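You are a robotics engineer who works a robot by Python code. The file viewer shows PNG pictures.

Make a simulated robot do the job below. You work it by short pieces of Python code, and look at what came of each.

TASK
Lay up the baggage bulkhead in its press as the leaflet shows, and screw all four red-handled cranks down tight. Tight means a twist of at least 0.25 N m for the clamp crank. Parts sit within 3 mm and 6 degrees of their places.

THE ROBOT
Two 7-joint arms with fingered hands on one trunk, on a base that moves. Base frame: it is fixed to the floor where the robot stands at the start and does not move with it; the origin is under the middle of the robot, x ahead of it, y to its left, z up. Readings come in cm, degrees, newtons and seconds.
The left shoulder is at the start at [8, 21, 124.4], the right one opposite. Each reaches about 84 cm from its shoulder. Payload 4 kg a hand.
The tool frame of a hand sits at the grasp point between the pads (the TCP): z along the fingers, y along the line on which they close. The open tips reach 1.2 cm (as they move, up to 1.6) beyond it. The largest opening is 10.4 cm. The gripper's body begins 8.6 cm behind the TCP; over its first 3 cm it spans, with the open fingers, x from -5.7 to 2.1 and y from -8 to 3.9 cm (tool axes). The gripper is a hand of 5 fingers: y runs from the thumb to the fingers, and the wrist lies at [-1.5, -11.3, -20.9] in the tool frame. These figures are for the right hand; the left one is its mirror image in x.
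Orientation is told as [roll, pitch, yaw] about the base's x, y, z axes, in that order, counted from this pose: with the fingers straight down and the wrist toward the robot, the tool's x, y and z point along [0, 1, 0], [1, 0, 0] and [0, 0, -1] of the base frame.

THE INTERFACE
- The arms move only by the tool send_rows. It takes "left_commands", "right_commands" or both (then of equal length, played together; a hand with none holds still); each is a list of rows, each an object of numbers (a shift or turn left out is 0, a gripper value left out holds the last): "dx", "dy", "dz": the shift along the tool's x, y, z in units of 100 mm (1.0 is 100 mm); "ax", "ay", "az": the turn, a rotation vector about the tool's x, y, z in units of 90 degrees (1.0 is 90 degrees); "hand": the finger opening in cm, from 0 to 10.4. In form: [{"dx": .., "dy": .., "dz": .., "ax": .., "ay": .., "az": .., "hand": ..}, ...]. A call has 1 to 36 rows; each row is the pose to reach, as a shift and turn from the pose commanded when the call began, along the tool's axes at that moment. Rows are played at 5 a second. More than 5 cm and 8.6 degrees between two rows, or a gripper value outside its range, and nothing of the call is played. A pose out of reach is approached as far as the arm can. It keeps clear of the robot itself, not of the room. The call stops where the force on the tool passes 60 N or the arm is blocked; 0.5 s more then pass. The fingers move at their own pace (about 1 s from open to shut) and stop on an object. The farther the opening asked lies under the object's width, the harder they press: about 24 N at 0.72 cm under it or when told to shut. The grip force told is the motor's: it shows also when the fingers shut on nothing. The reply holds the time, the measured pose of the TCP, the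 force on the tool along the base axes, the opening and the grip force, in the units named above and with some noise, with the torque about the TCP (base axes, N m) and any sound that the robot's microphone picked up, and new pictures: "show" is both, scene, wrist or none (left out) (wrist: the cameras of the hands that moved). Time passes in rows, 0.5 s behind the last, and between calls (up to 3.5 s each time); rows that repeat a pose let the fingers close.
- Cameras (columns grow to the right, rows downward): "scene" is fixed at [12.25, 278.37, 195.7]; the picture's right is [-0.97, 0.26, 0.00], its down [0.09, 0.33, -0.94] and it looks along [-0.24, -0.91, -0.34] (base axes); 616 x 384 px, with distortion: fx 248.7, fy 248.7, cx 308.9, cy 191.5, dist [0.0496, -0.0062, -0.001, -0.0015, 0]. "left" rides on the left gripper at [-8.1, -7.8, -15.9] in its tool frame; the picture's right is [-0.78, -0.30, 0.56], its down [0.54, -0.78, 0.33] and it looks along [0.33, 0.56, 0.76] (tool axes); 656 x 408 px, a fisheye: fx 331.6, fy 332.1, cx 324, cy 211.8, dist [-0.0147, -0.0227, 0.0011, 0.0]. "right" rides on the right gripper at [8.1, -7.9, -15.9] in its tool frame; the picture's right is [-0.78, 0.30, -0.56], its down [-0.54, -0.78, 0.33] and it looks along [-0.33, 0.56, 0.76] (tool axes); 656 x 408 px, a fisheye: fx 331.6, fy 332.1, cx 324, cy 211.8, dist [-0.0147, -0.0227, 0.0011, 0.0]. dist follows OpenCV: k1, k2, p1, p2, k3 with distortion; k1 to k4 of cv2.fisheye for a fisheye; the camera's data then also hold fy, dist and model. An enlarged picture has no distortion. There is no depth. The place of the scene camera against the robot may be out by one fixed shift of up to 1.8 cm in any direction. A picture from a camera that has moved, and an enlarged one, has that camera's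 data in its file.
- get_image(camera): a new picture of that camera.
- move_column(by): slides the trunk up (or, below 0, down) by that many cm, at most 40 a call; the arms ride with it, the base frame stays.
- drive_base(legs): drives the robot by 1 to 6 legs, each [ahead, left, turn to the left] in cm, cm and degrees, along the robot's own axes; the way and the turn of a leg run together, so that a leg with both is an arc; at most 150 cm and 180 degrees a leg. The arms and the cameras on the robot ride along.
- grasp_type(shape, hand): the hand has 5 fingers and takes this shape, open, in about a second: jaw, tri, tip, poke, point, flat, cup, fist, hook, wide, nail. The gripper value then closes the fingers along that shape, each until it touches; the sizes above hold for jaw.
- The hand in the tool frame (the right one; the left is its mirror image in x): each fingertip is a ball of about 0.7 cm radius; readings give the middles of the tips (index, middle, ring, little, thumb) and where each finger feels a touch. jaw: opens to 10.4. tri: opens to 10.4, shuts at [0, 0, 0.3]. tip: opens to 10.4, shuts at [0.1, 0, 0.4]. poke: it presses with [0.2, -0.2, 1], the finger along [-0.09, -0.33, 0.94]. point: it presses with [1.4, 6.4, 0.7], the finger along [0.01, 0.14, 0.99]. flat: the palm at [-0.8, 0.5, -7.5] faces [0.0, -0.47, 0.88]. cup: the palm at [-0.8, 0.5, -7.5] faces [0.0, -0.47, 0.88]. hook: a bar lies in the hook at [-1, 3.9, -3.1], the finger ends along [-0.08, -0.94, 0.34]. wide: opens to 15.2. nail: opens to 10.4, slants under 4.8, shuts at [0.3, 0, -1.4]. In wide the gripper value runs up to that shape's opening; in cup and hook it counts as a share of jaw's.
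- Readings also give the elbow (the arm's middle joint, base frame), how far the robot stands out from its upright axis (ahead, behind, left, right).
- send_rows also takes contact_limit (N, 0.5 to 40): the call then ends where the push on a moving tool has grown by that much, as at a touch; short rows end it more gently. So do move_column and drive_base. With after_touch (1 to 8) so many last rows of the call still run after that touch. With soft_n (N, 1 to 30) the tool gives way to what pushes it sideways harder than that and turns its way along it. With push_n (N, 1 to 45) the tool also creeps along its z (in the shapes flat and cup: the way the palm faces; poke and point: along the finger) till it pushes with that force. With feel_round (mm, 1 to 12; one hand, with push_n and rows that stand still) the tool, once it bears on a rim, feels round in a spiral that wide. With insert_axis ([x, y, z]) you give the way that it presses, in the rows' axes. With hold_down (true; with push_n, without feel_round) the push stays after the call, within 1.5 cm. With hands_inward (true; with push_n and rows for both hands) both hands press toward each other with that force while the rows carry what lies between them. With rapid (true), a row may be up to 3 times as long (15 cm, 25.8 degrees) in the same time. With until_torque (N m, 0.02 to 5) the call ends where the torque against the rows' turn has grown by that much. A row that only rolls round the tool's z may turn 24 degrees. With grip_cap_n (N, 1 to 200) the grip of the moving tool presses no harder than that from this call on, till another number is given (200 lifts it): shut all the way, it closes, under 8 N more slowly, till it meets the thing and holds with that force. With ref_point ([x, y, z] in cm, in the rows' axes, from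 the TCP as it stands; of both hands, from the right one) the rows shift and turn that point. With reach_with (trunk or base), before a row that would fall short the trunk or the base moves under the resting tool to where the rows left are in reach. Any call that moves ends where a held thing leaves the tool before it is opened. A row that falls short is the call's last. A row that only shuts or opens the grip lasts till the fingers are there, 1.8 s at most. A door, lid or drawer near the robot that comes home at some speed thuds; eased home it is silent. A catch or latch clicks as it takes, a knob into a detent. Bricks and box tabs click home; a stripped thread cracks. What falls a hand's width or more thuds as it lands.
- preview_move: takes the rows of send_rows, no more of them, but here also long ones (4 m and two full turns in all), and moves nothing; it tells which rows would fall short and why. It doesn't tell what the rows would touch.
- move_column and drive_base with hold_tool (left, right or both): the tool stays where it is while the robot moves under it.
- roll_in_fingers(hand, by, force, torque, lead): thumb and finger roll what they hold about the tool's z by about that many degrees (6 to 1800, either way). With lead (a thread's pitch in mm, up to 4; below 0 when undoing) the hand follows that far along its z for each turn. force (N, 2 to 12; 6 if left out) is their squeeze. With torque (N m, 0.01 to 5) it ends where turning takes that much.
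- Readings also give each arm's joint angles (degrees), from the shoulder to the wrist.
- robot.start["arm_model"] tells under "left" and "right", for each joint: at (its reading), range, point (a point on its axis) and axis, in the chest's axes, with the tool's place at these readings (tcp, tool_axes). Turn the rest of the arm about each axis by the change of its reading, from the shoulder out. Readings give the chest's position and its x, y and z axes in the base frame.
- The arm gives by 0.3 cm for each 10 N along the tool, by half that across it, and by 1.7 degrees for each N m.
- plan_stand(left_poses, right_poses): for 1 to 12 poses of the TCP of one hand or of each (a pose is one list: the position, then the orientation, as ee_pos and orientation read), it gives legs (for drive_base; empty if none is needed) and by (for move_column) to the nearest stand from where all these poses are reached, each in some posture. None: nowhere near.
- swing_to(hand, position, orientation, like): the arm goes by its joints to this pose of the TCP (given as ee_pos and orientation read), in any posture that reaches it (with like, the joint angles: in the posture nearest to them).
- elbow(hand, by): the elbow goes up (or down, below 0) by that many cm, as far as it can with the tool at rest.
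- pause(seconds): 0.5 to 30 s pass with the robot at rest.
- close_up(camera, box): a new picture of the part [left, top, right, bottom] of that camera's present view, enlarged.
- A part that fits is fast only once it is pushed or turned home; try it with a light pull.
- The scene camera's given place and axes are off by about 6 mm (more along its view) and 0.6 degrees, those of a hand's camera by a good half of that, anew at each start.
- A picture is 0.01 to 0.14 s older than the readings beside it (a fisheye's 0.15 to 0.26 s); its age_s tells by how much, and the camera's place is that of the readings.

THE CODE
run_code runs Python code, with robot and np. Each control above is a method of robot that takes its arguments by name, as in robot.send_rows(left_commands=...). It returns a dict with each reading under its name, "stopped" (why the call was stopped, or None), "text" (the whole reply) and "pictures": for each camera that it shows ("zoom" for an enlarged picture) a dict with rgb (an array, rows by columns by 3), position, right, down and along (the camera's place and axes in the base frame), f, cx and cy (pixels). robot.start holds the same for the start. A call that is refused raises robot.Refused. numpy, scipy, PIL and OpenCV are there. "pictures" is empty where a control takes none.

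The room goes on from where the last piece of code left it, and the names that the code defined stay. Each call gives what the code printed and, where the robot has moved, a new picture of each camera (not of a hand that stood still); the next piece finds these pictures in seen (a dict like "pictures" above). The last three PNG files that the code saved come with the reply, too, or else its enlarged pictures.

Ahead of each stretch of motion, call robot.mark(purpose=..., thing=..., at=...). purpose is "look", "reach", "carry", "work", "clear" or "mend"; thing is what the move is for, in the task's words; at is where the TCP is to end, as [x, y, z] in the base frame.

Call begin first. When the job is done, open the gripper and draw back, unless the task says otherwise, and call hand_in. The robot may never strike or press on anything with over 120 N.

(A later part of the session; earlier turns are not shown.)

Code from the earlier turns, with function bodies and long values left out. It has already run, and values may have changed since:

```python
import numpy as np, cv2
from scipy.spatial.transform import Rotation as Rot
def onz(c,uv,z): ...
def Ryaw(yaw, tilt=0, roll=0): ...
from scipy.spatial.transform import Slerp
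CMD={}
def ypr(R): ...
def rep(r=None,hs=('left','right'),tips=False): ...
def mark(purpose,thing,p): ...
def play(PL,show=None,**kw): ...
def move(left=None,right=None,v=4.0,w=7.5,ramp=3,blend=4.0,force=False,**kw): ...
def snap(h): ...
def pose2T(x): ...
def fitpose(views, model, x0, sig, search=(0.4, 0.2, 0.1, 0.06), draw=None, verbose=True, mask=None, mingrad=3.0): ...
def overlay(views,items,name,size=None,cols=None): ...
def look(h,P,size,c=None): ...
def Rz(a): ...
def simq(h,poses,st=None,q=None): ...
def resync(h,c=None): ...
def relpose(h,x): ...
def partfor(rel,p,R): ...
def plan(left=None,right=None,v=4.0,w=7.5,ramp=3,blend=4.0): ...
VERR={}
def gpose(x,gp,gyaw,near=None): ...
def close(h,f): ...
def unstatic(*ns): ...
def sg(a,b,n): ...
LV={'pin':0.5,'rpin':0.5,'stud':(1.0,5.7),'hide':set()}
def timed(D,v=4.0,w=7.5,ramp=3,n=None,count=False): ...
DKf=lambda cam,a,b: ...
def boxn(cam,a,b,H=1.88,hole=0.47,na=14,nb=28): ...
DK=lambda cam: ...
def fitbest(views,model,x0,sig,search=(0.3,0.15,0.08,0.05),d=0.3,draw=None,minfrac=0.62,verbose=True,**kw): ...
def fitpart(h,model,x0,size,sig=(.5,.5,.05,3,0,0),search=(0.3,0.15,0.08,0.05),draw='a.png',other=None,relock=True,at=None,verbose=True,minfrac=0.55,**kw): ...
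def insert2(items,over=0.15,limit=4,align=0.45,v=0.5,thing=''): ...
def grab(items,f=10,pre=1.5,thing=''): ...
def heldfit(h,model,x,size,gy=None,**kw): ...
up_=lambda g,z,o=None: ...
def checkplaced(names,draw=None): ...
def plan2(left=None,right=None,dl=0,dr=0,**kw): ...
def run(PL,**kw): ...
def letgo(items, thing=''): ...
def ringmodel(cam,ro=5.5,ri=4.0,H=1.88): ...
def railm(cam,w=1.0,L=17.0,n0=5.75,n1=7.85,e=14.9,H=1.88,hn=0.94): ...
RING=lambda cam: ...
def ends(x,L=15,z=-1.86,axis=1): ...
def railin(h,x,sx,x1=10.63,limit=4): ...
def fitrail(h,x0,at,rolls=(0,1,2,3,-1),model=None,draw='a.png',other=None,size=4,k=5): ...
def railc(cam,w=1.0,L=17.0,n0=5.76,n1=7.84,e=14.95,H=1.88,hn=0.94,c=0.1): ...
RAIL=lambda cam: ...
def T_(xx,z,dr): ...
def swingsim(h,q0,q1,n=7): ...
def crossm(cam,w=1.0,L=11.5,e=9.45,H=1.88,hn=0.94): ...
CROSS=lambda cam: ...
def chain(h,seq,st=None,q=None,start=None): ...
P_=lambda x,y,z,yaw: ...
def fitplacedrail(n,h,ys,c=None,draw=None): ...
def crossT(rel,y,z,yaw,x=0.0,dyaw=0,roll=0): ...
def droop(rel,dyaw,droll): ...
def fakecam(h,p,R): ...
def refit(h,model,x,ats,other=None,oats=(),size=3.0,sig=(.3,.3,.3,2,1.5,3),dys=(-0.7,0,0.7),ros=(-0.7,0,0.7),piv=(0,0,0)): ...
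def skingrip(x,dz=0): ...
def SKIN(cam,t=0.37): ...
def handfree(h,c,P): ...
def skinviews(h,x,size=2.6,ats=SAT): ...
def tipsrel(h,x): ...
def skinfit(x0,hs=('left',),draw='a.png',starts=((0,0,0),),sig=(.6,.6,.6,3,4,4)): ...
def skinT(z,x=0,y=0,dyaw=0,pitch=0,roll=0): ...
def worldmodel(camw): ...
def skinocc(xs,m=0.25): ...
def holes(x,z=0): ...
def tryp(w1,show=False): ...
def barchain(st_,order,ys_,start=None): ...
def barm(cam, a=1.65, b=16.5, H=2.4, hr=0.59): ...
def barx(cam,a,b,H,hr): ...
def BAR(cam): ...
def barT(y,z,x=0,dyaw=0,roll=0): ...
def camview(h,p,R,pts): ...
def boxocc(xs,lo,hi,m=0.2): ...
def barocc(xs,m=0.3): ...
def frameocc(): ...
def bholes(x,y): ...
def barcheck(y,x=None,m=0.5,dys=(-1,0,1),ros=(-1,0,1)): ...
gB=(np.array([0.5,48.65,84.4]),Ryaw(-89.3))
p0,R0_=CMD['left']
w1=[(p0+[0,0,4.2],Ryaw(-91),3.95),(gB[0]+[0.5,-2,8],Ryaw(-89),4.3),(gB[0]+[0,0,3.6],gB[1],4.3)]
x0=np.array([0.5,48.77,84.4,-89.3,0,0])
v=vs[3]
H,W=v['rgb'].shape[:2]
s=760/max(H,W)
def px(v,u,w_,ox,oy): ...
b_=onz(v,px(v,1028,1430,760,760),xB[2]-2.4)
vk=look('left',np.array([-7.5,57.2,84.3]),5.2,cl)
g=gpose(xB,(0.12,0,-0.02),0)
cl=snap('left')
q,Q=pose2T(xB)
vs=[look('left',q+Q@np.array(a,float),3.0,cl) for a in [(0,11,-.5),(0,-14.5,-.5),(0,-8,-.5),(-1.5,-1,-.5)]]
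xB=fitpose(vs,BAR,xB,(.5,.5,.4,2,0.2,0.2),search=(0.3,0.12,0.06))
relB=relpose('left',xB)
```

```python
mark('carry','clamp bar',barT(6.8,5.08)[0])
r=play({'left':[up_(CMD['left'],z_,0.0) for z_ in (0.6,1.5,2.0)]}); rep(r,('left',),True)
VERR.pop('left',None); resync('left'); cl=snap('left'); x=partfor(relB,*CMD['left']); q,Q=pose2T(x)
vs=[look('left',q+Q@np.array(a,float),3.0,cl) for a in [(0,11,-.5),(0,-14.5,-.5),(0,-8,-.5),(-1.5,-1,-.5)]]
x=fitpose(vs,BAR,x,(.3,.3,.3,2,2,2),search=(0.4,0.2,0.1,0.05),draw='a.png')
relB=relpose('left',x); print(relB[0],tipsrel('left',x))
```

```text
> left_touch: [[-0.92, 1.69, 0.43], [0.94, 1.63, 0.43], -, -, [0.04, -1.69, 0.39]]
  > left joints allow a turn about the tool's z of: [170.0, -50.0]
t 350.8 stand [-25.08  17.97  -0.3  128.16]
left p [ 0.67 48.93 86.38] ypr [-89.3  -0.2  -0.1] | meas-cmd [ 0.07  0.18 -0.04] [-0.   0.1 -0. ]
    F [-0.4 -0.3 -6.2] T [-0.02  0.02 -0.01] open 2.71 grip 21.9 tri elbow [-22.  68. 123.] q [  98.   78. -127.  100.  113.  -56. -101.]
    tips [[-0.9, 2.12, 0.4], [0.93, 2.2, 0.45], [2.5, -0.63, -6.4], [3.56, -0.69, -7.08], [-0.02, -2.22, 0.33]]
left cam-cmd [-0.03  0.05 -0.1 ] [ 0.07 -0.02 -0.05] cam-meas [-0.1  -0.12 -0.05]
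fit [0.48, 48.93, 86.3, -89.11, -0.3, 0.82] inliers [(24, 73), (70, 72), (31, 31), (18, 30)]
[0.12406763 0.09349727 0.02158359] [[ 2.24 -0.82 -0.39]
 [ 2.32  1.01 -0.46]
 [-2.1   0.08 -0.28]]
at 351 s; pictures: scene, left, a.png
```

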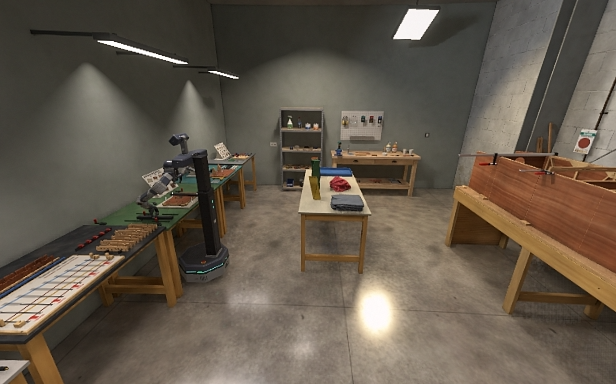

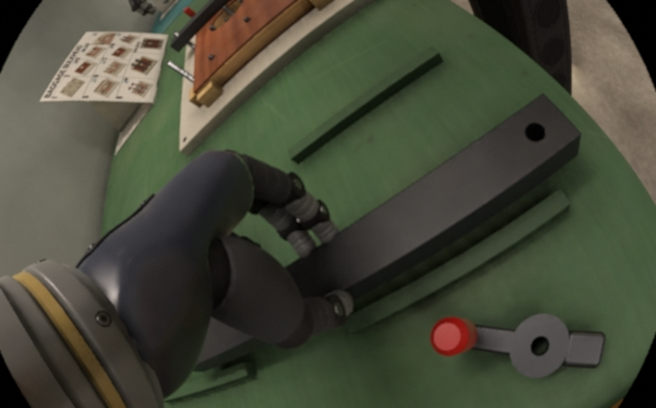

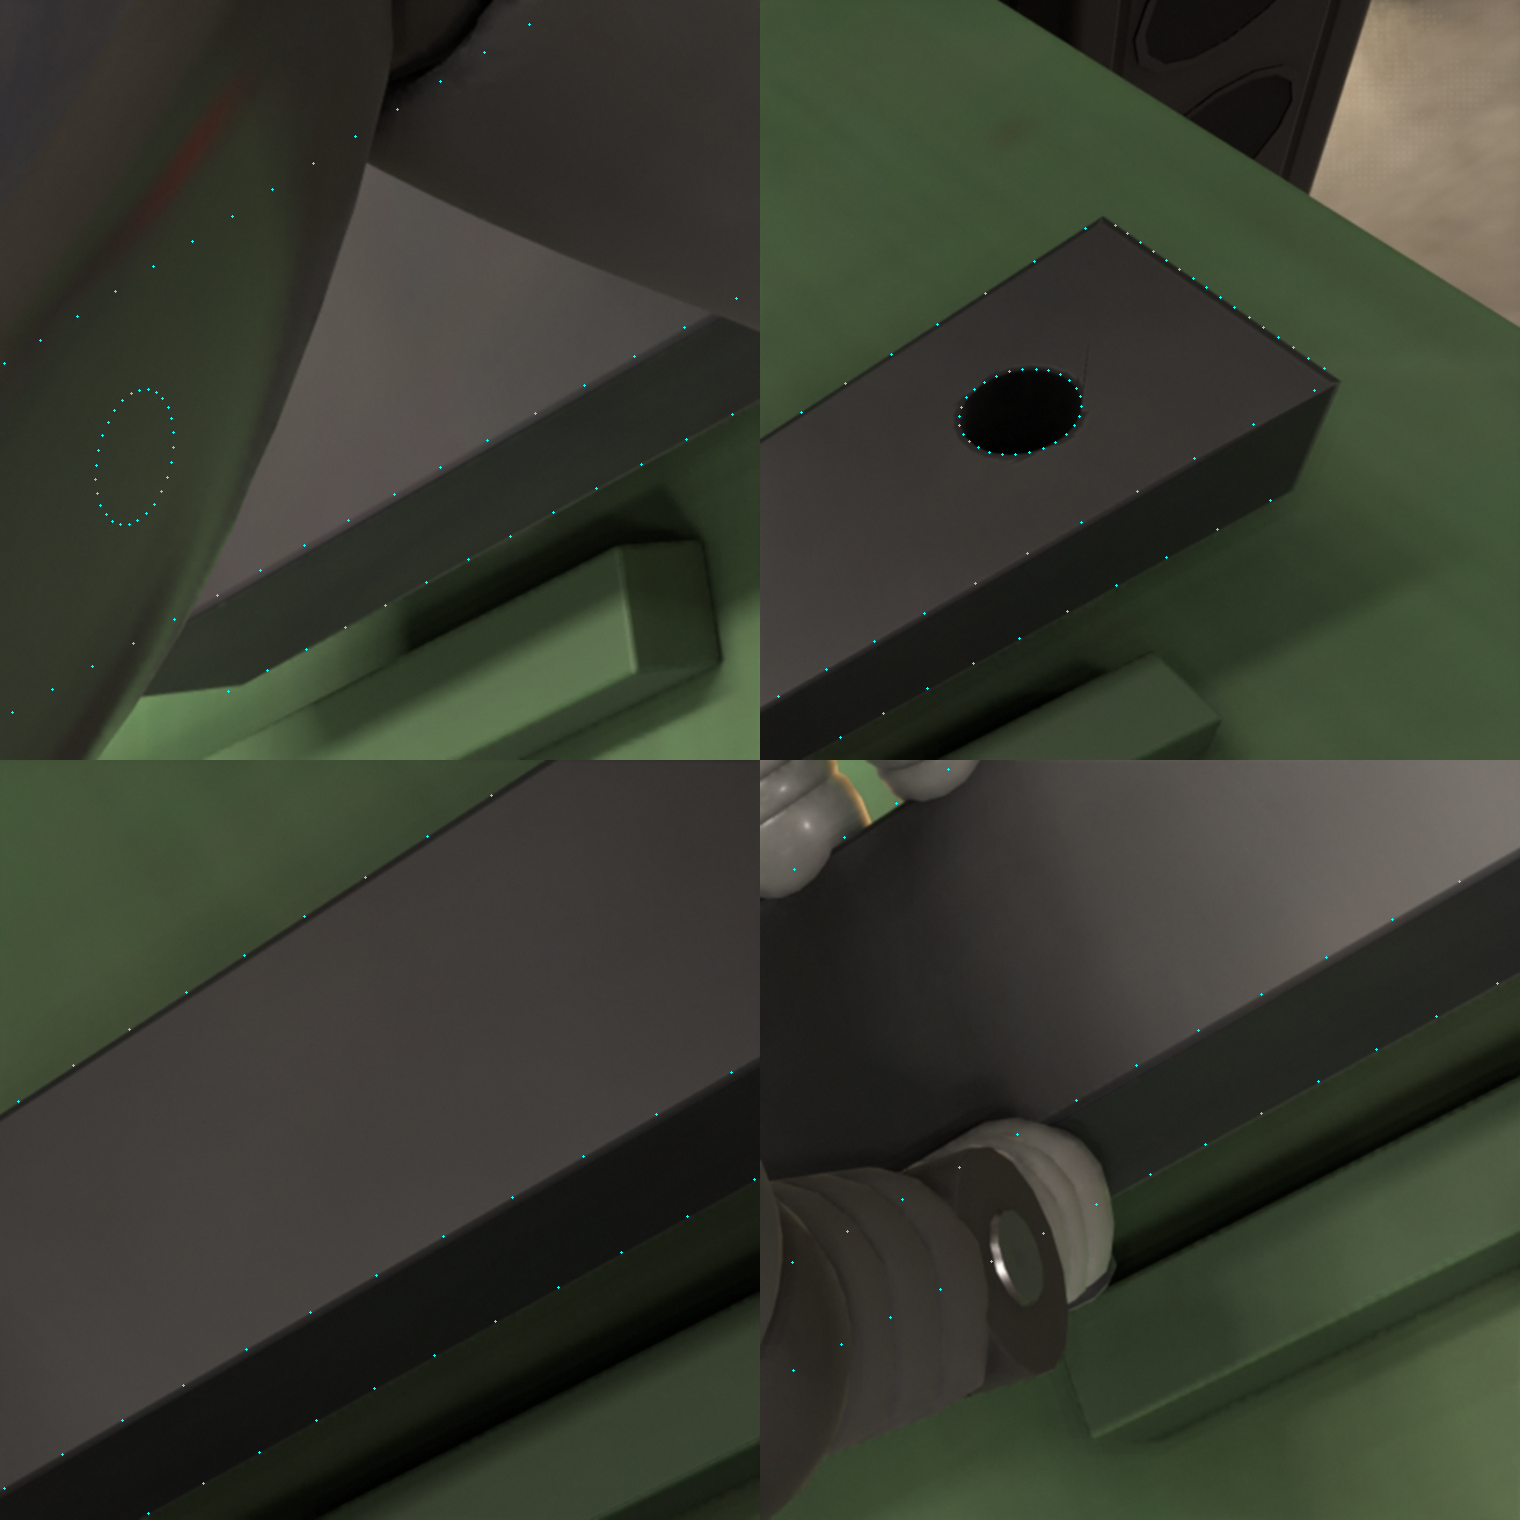

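```python
wps=[(np.r_[CMD['left'][0][:2]+[0,-1],94.3],CMD['left'][1],0.0),barT(6.8,10.8),barT(6.8,9.3)]
PL=plan(left=wps,v=3.4,w=7.5,ramp=4,blend=3.0); s=simq('left',PL['left']); print(len(s),s[:,3].min(),s[:,2].min(),s[-1].round(0))
assert s[:,3].min()>3
r=run(PL)
VERR.pop('left',None); resync('left')
for k_ in [(14.25,-6.8),(-14.25,-6.8)]: LV[k_]=5.15
x=barcheck(6.8)
```

```text
20 8.121277355346088 115.56492239644399 [   9.   47.  116.   39.    0.   12.   64. -105.  108.   54.  -50.   14.]
  > left_touch: [[-0.83, 1.73, 0.4], [0.96, 1.74, 0.43], -, -, [-0.04, -1.71, 0.31]]
  > left joints allow a turn about the tool's z of: [180.0, -90.0]
t 355.7 stand [-25.08  17.97  -0.3  128.25]
left p [-0.03  6.44 93.29] ypr [-90.6  -0.4  -0.8] | meas-cmd [-0.02  0.14  0.21] [-0.2  0.  -0.2]
    F [-0.  -0.2 -5.8] T [-0.01 -0.01 -0.01] open 2.67 grip 21.7 tri elbow [  8.  47. 115.] q [  14.   63. -104.  109.   53.  -51.   12.]
left cam-cmd [0.12 0.04 0.21] [-0.08  0.04 -0.05] cam-meas [ 0.14 -0.1  -0.  ]
lock left [(48, 57), (63, 74), (10, 18), (10, 12), (10, 12), (6, 10)] err [ 0.1  -0.13 -0.07  0.08 -0.12  0.11]
   actual-cmd [-0.08 -0.17 -0.06] [-0.17 -0.03  0.04]
lock right [(40, 51), (16, 32), (31, 31), (6, 17), (12, 12), (6, 10)] err [ 0.33  0.03  0.42 -0.07  0.22 -0.08]
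   actual-cmd [-0.05 -0.09  0.1 ] [ 0.45  0.02 -0.04]
122 [ -0.01   6.32  93.21 -90.32  -0.33   0.06] [(68, 71), (30, 30), (24, 71)]
122 [ -0.01   6.33  93.21 -90.32  -0.33   0.07] [(68, 71), (30, 30), (24, 71)]
121 [ -0.     6.33  93.22 -90.33  -0.24   0.06] [(69, 71), (28, 30), (24, 70)]
 left only [[0.09, -0.15, 7.07], [0.09, -0.08, 7.04]]
171 [  0.03   6.3   93.15 -90.5   -0.26  -0.43] [(64, 71), (29, 29), (26, 71), (52, 71)]
169 [  0.07   6.31  93.17 -90.6    0.35  -0.61] [(54, 71), (29, 29), (23, 71), (63, 72)]
169 [  0.07   6.31  93.17 -90.6    0.35  -0.61] [(54, 71), (29, 29), (23, 71), (63, 72)]
 both [[0.11, -0.22, 6.88], [0.12, -0.05, 7.1]]
at 356 s; pictures: scene, left, a.png
```

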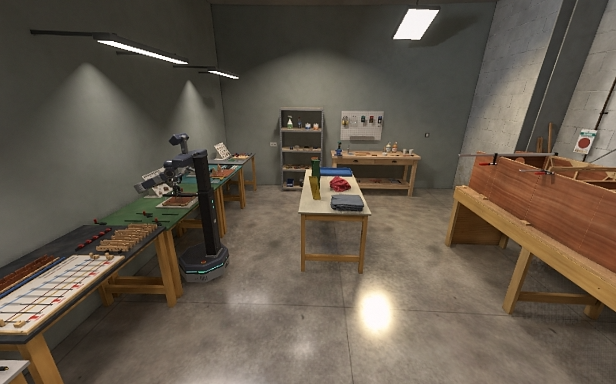

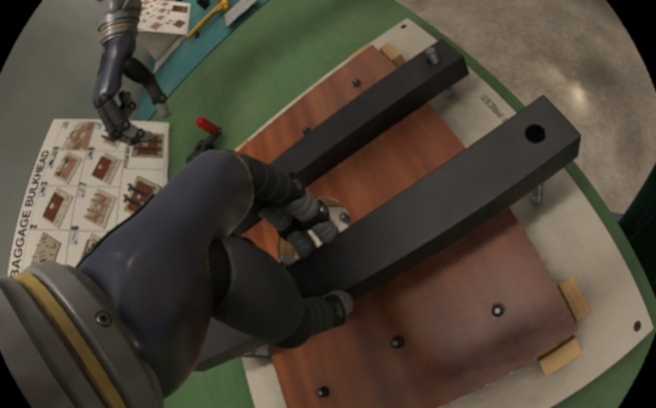

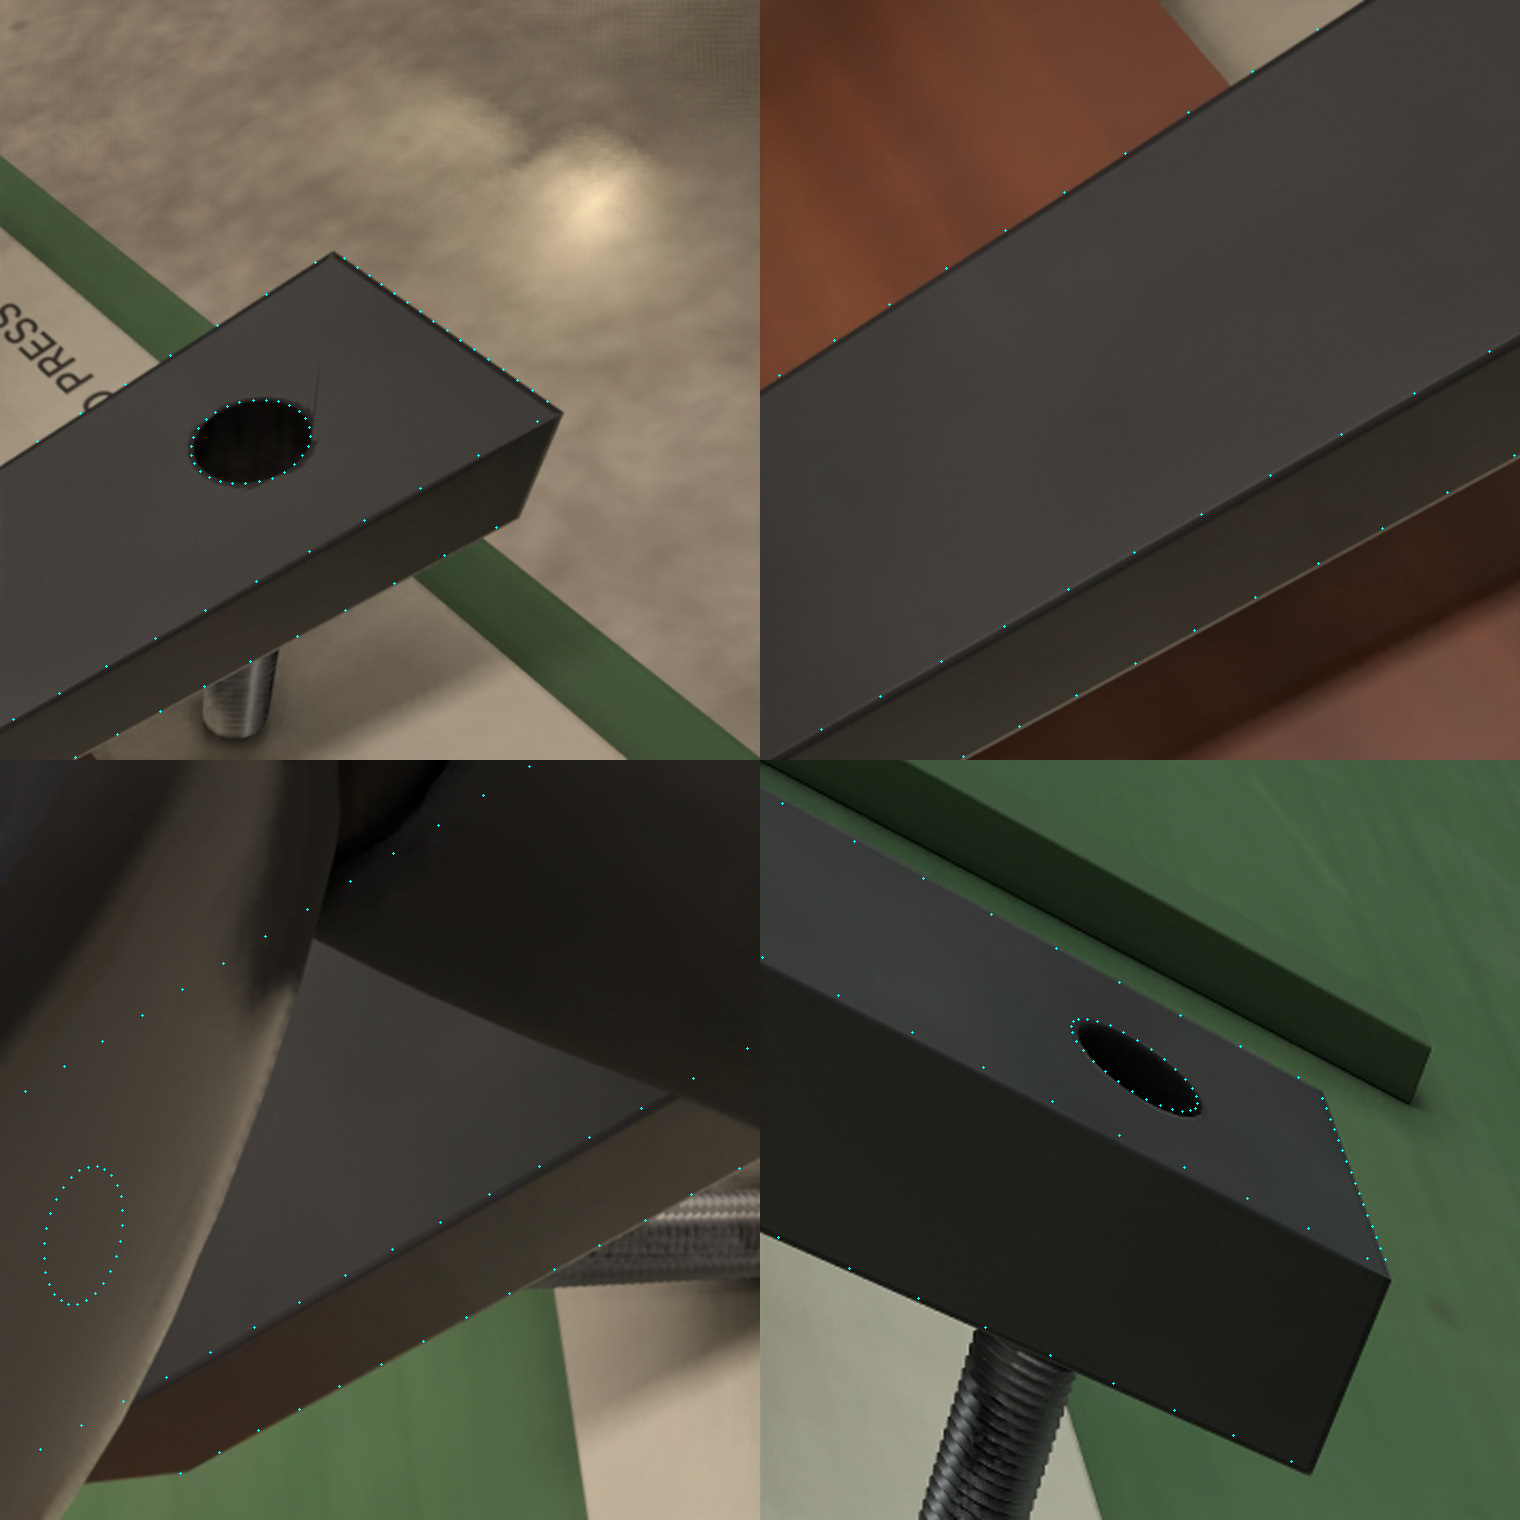

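```python
xa=(x+np.array([-0.01,6.32,93.21,-90.32,-0.33,0.06]))/2
relB=relpose('left',xa)
move(left=[barT(6.8,8.75,x=-0.02),barT(6.8,7.8,x=-0.02)],v=0.3,w=0.3,ramp=2,blend=0.05,contact_limit=4)
x=barcheck(6.8,m=0.3,dys=(0,),ros=(-2,0,2))
```

```text
STOPPED: stopped in row 8 (left hand): the force on the tool changed by as much as was asked; the commanded pose now lies on the row's line, as far along as the tool got
  > left_touch: [[-0.95, 1.68, 0.4], [0.87, 1.65, 0.42], -, -, [0.03, -1.74, 0.27]]
  > left joints allow a turn about the tool's z of: [180.0, -90.0]
  > stopped in row 8 (left hand): the force on the tool changed by as much as was asked; the commanded pose now lies on the row's line, as far along as the tool got
t 357.9 stand [-25.08  17.97  -0.3  128.24]
left p [-0.04  6.58 91.84] ypr [-90.3  -1.   -0.8] | meas-cmd [0. 0. 0.] [0. 0. 0.]
    F [ 1.7  0.2 -7.4] T [0.   0.   0.06] open 2.62 grip 21.7 tri elbow [  9.  47. 114.] q [  14.   61. -105.  108.   52.  -50.   12.]
lock left [(37, 51), (64, 74), (12, 17), (10, 13), (12, 12), (23, 25)] err [ 0.03 -0.03  0.06 -0.13 -0.08 -0.14]
   actual-cmd [-0.04 -0.23  0.03] [ 0.02  0.1  -0.1 ]
lock right [(42, 51), (18, 30), (23, 24), (6, 16), (12, 12), (5, 10)] err [ 0.37  0.02  0.47 -0.06  0.28 -0.09]
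   actual-cmd [ 0.01 -0.03 -0.02] [ 0.07  0.01 -0.01]
118 [ -0.09   6.51  91.85 -90.46   0.43  -1.99] [(70, 72), (24, 31), (24, 83)]
117 [  0.     6.51  91.83 -90.56   0.54  -2.24] [(61, 72), (32, 32), (24, 72)]
115 [ -0.12   6.39  91.52 -90.83   0.59  -3.05] [(69, 72), (21, 31), (25, 86)]
 left only [[-0.08, 0.04, 5.2], [-0.06, 0.17, 6.19]]
183 [ -0.04   6.49  91.78 -90.72   0.84  -2.56] [(61, 72), (31, 31), (25, 72), (55, 72), (11, 31)]
183 [ -0.04   6.49  91.78 -90.72   0.84  -2.56] [(61, 72), (31, 31), (25, 72), (55, 72), (11, 31)]
183 [ -0.04   6.49  91.78 -90.72   0.84  -2.56] [(61, 72), (31, 31), (25, 72), (55, 72), (11, 31)]
 both [[-0.06, -0.03, 5.0], [-0.03, 0.22, 6.27]]
at 358 s; pictures: scene, left, a.png
```

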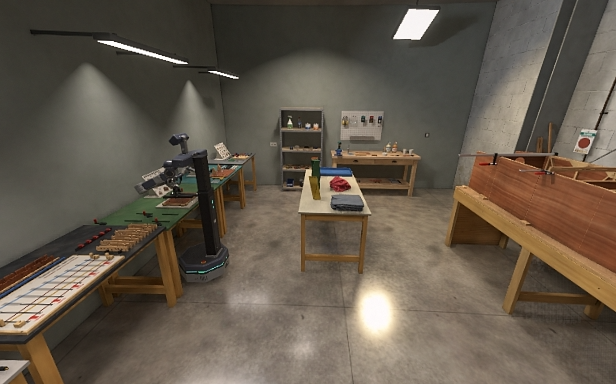

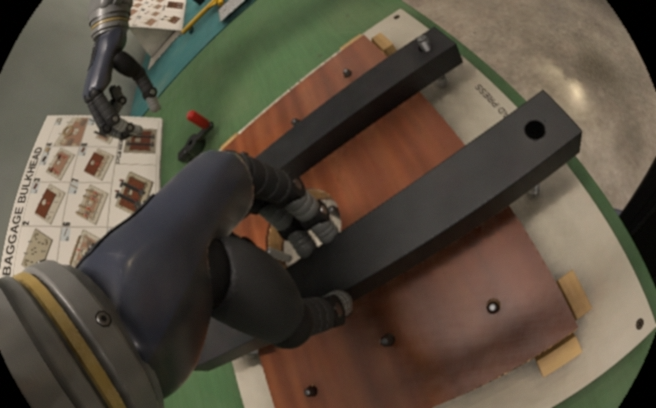

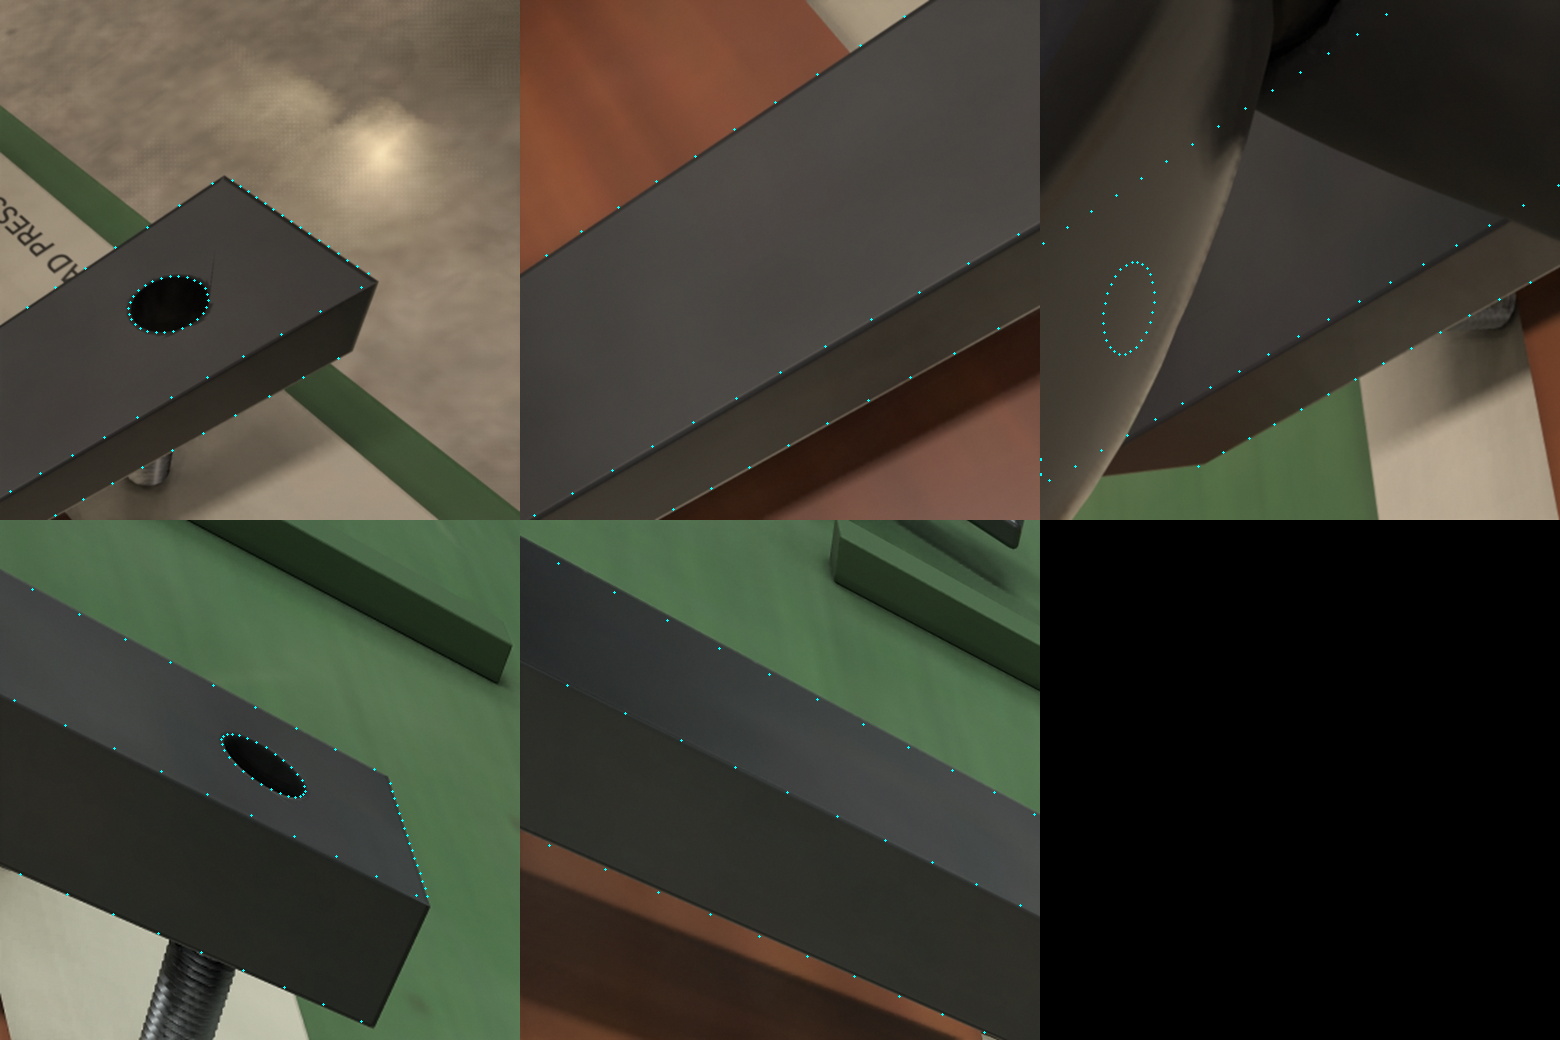

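```python
xa=np.array([-0.05,6.5,91.81,-90.6,0.6,-2.25]); print(bholes(xa,6.8))
relB=relpose('left',xa)
t=barT(6.78,8.12,x=0.03,dyaw=0.12,roll=-1.9); print(t[0]-CMD['left'][0], ypr(t[1]),ypr(CMD['left'][1]))
move(left=[t],v=0.1,w=0.3,ramp=1,contact_limit=5)
x=barcheck(6.8,m=0.3,dys=(0,),ros=(0,1,2,3))
```

```text
[[-0.06, -0.0, 5.1], [-0.03, 0.2, 6.22]]
[-0.01861914 -0.09291215  0.06562312] [-89.85  -0.42  -0.55] [-90.4   -1.02  -0.9 ]
  > left_touch: [[-0.86, 1.61, 0.43], [0.91, 1.68, 0.47], -, -, [-0.03, -1.63, 0.24]]
  > left joints allow a turn about the tool's z of: [190.0, -90.0]
t 359.2 stand [-25.08  17.97  -0.3  128.16]
left p [ 0.04  6.41 91.96] ypr [-89.7  -0.4  -0.7] | meas-cmd [0.14 0.15 0.03] [-0.   0.2  0.2]
    F [ 3.9  1.5 -7.6] T [0.05 0.01 0.05] open 2.62 grip 22.0 tri elbow [  8.  47. 114.] q [  14.   61. -105.  108.   50.  -50.   13.]
lock left [(43, 48), (64, 74), (9, 16), (11, 12), (25, 25), (8, 12)] err [ 0.1  -0.07 -0.03  0.03  0.01 -0.23]
   actual-cmd [0.01 0.06 0.05] [-0.03  0.05  0.11]
lock right [(37, 51), (17, 30), (7, 17), (20, 21), (12, 12), (6, 10)] err [ 0.38 -0.03  0.49 -0.04  0.27 -0.06]
   actual-cmd [ 0.04  0.01 -0.02] [0.02 0.05 0.02]
128 [ -0.09   6.47  91.92 -90.2   -0.23  -2.37] [(71, 72), (32, 32), (25, 72)]
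128 [ -0.09   6.47  91.92 -90.2   -0.23  -2.36] [(71, 72), (32, 32), (25, 72)]
128 [ -0.09   6.47  91.92 -90.2   -0.23  -2.36] [(71, 72), (32, 32), (25, 72)]
 left only [[-0.1, 0.02, 5.18], [-0.07, 0.04, 6.36]]
185 [ -0.01   6.46  91.9  -90.5    0.49  -3.  ] [(57, 71), (31, 31), (24, 72), (59, 72), (14, 31)]
185 [ -0.01   6.46  91.9  -90.5    0.49  -3.  ] [(57, 71), (31, 31), (24, 72), (59, 72), (14, 31)]
185 [ -0.01   6.46  91.9  -90.5    0.49  -3.  ] [(57, 71), (31, 31), (24, 72), (59, 72), (14, 31)]
 both [[-0.06, -0.02, 5.0], [-0.02, 0.13, 6.49]]
at 359 s; pictures: scene, a.png
```

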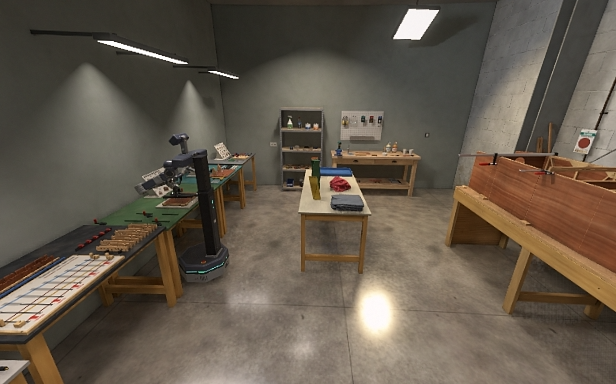

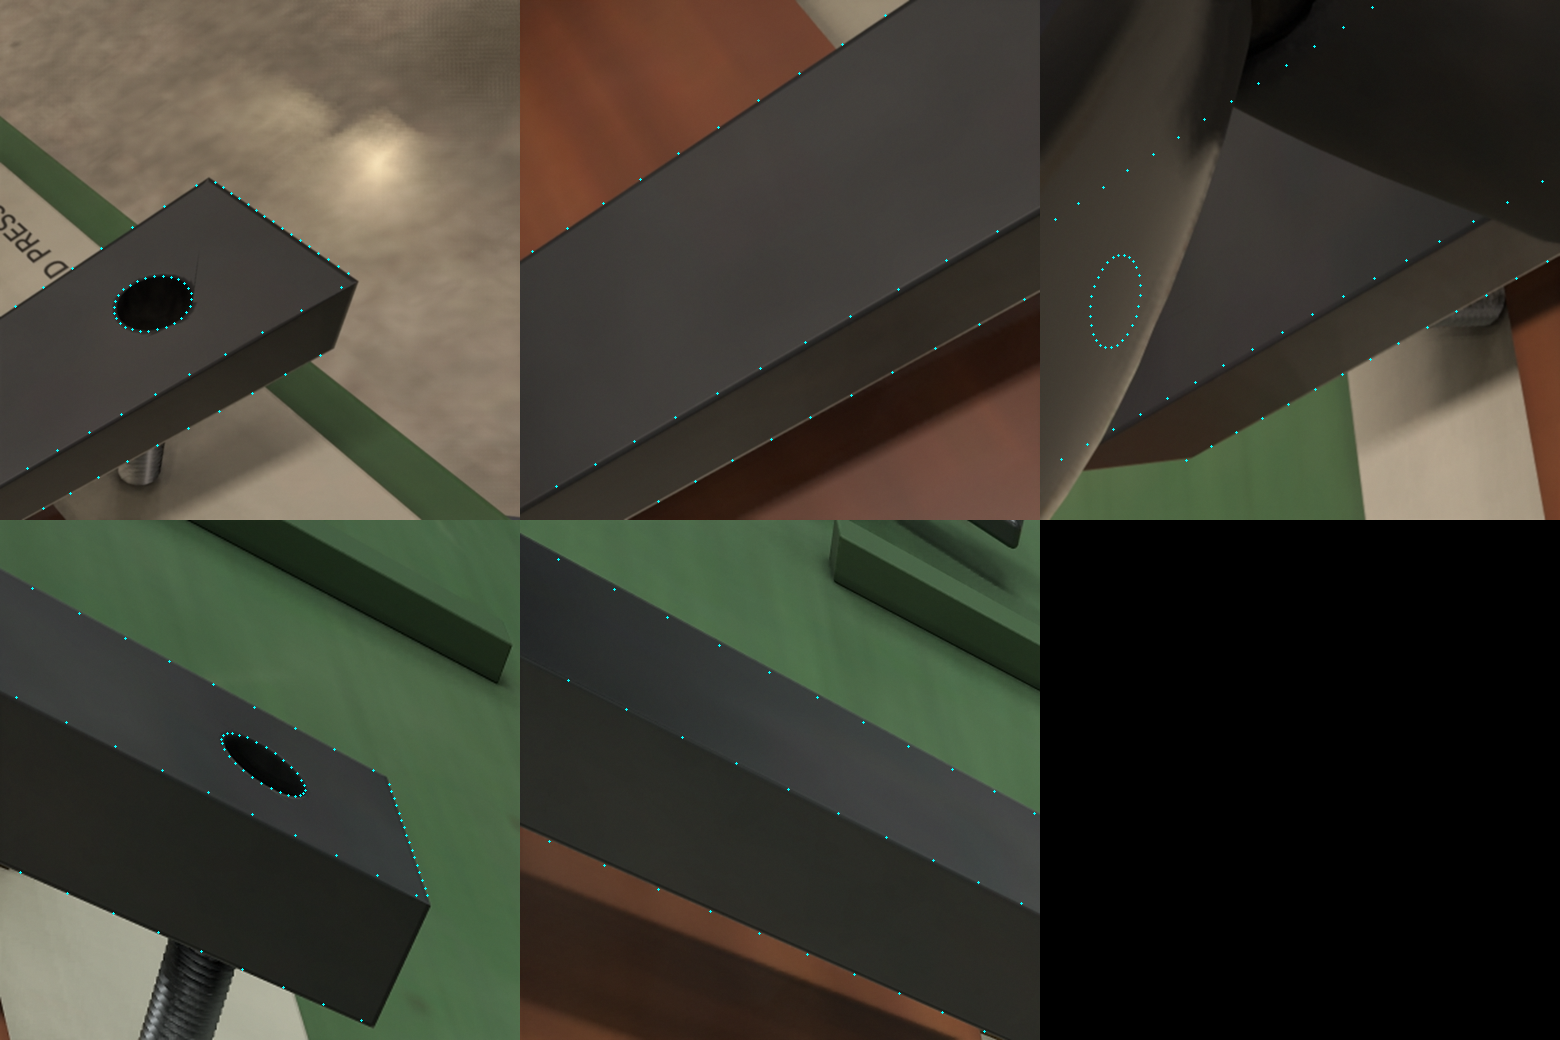

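```python
p,R=CMD['left']
R2=Rot.from_euler('y',-0.8,degrees=True).as_matrix()@R
r=play({'left':[(p+[0.08,0.01,-0.03],Slerp([0,1],Rot.from_matrix([R,R2]))(0.5).as_matrix(),0.0),(p+[0.15,0.02,-0.08],R2,0.0)]},contact_limit=8); rep(r,('left',))
x=barcheck(6.8,m=0.3,dys=(0,),ros=(0,1,2,3))
```

```text
> left_touch: [[-0.9, 1.67, 0.41], [0.92, 1.7, 0.48], -, -, [-0.02, -1.74, 0.28]]
  > left joints allow a turn about the tool's z of: [190.0, -90.0]
t 360.0 stand [-25.08  17.97  -0.3  128.36]
left p [-0.03  6.52 91.92] ypr [-89.7  -0.    0.3] | meas-cmd [-0.09  0.19  0.02] [-0.4 -0.1  0. ]
    F [ 0.1  0.  -7.3] T [ 0.01  0.03 -0.04] open 2.63 grip 21.7 tri elbow [  8.  47. 114.] q [  14.   60. -106.  108.   49.  -50.   13.]
lock left [(45, 48), (62, 74), (10, 16), (8, 12), (25, 25), (10, 12)] err [ 0.1   0.23 -0.2  -0.02 -0.11 -0.01]
   actual-cmd [-0.13 -0.05 -0.01] [-0.21  0.31  0.05]
lock right [(40, 51), (16, 30), (7, 16), (21, 22), (12, 12), (2, 10)] err [ 0.41 -0.01  0.48 -0.04  0.28 -0.05]
   actual-cmd [-0.04  0.    0.01] [ 0.02 -0.05  0.02]
128 [ -0.14   6.44  91.84 -89.43  -0.22  -1.41] [(71, 72), (31, 31), (26, 71)]
128 [ -0.14   6.44  91.84 -89.43  -0.22  -1.41] [(71, 72), (31, 31), (26, 71)]
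128 [ -0.14   6.44  91.85 -89.42  -0.21  -1.4 ] [(71, 72), (31, 31), (26, 71)]
 left only [[-0.1, 0.19, 5.34], [-0.09, -0.18, 6.04]]
181 [ -0.07   6.44  91.83 -89.68   0.51  -1.96] [(53, 71), (30, 30), (25, 70), (57, 72), (16, 31)]
181 [ -0.07   6.44  91.83 -89.68   0.51  -1.96] [(53, 71), (30, 30), (25, 70), (57, 72), (16, 31)]
181 [ -0.07   6.44  91.83 -89.68   0.51  -1.96] [(53, 71), (30, 30), (25, 70), (57, 72), (16, 31)]
 both [[-0.06, 0.16, 5.19], [-0.04, -0.09, 6.17]]
at 360 s; pictures: scene, a.png
```

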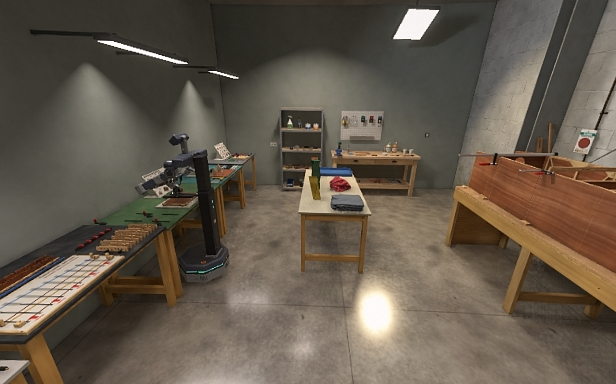

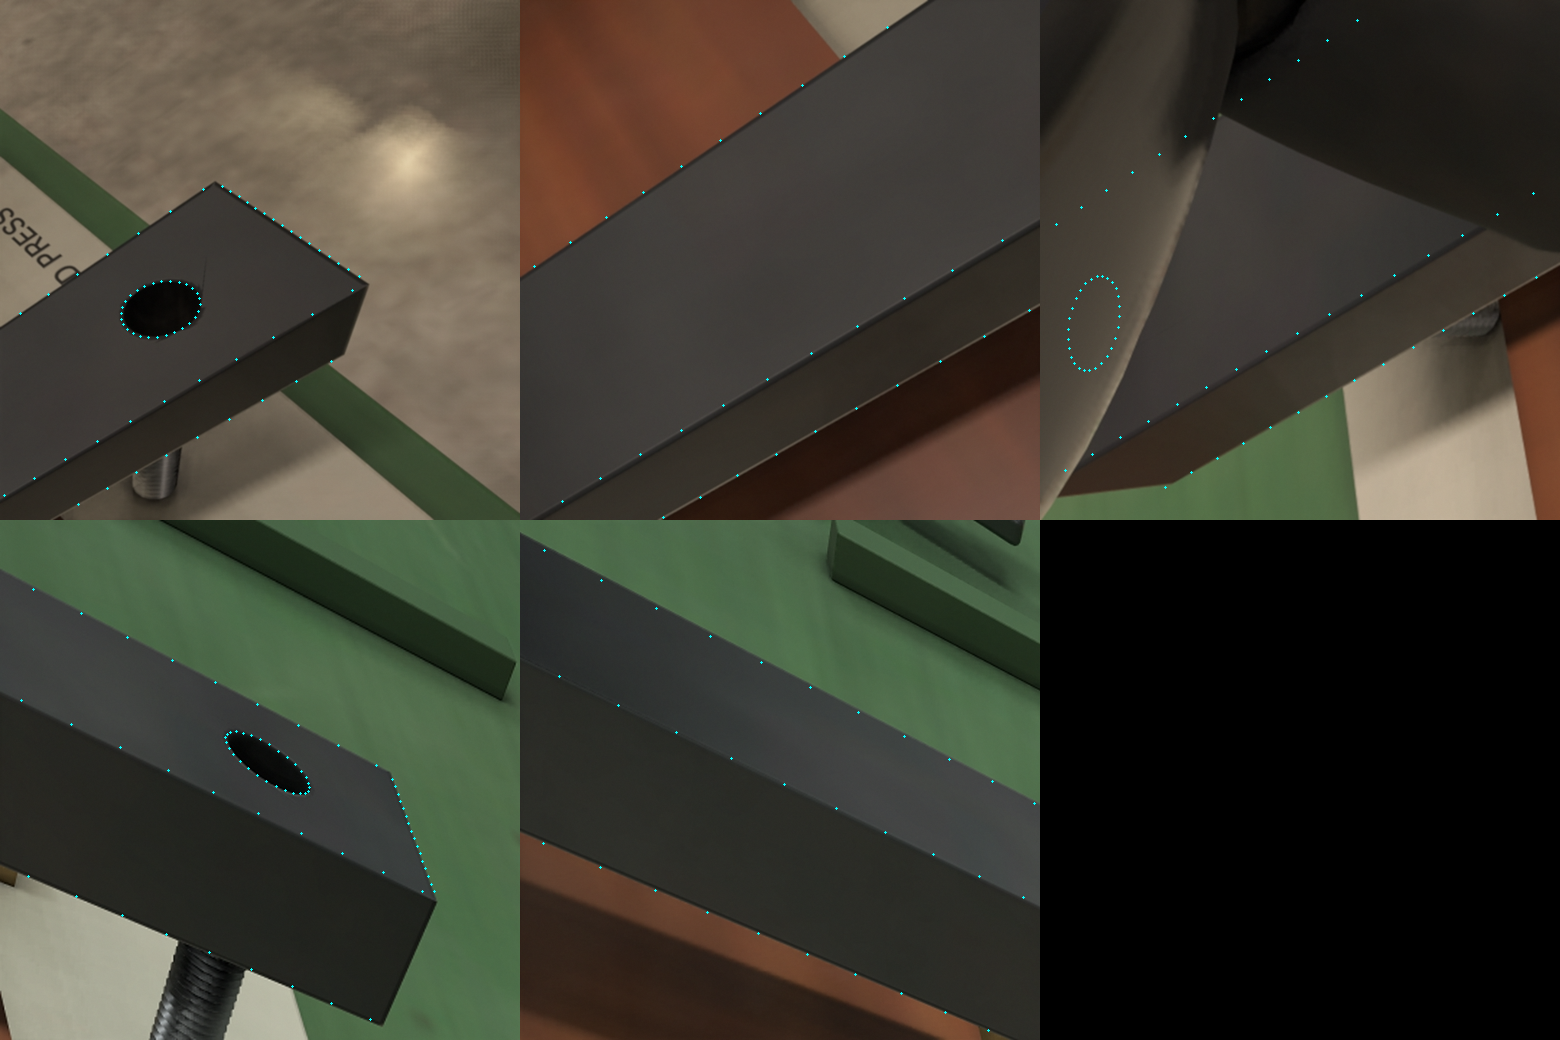

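```python
p,R=CMD['left']
rows=[(p+[0.02,0,0.0],Rz(-0.35)@R,0.0),(p+[0.04,0,-0.03],Rz(-0.65)@R,0.0),(p+[0.06,0,-0.15],Rz(-0.65)@R,0.0),(p+[0.06,0,-0.35],Rz(-0.65)@R,0.0)]
r=play({'left':rows},contact_limit=5); rep(r,('left',))
x=barcheck(6.8,m=0.3,dys=(0,),ros=(-2,0,1,2,3))
```

```text
> left_touch: [[-0.91, 1.72, 0.4], [0.89, 1.66, 0.32], -, -, [-0.1, -1.67, 0.3]]
  > left joints allow a turn about the tool's z of: [190.0, -90.0]
t 361.3 stand [-25.08  17.97  -0.3  128.36]
left p [ 0.08  6.47 91.66] ypr [-90.3  -0.1   0.6] | meas-cmd [0.09 0.19 0.11] [-0.1 -0.7  0. ]
    F [ 0.   0.3 -7.5] T [-0.01 -0.01  0.  ] open 2.72 grip 22.1 tri elbow [  8.  47. 114.] q [  14.   60. -106.  108.   48.  -50.   13.]
lock left [(42, 46), (61, 74), (10, 16), (11, 12), (24, 24), (8, 10)] err [ 0.09 -0.05 -0.08  0.06 -0.01 -0.09]
   actual-cmd [0.   0.03 0.13] [ 0.02 -0.76  0.05]
lock right [(39, 51), (17, 30), (11, 16), (16, 19), (12, 12), (7, 10)] err [ 0.23 -0.3   0.46  0.08  0.19  0.05]
   actual-cmd [ 0.1   0.05 -0.03] [-0.13  0.32  0.06]
121 [ -0.1    6.48  91.63 -89.39  -0.28  -0.1 ] [(70, 72), (25, 32), (26, 70)]
121 [ -0.1    6.48  91.63 -89.39  -0.28  -0.09] [(70, 72), (25, 32), (26, 70)]
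121 [ -0.1    6.48  91.63 -89.39  -0.27  -0.09] [(70, 72), (25, 32), (26, 70)]
 left only [[-0.01, 0.24, 5.45], [-0.01, -0.15, 5.5]]
188 [ -0.01   6.48  91.6  -89.69   0.29  -0.83] [(58, 71), (31, 31), (27, 72), (59, 72), (13, 30)]
188 [ -0.01   6.48  91.6  -89.69   0.29  -0.83] [(58, 71), (31, 31), (27, 72), (59, 72), (13, 30)]
188 [ -0.01   6.48  91.6  -89.69   0.29  -0.83] [(58, 71), (31, 31), (27, 72), (59, 72), (13, 30)]
 both [[0.05, 0.18, 5.24], [0.06, -0.06, 5.66]]
at 361 s; pictures: scene, a.png
```

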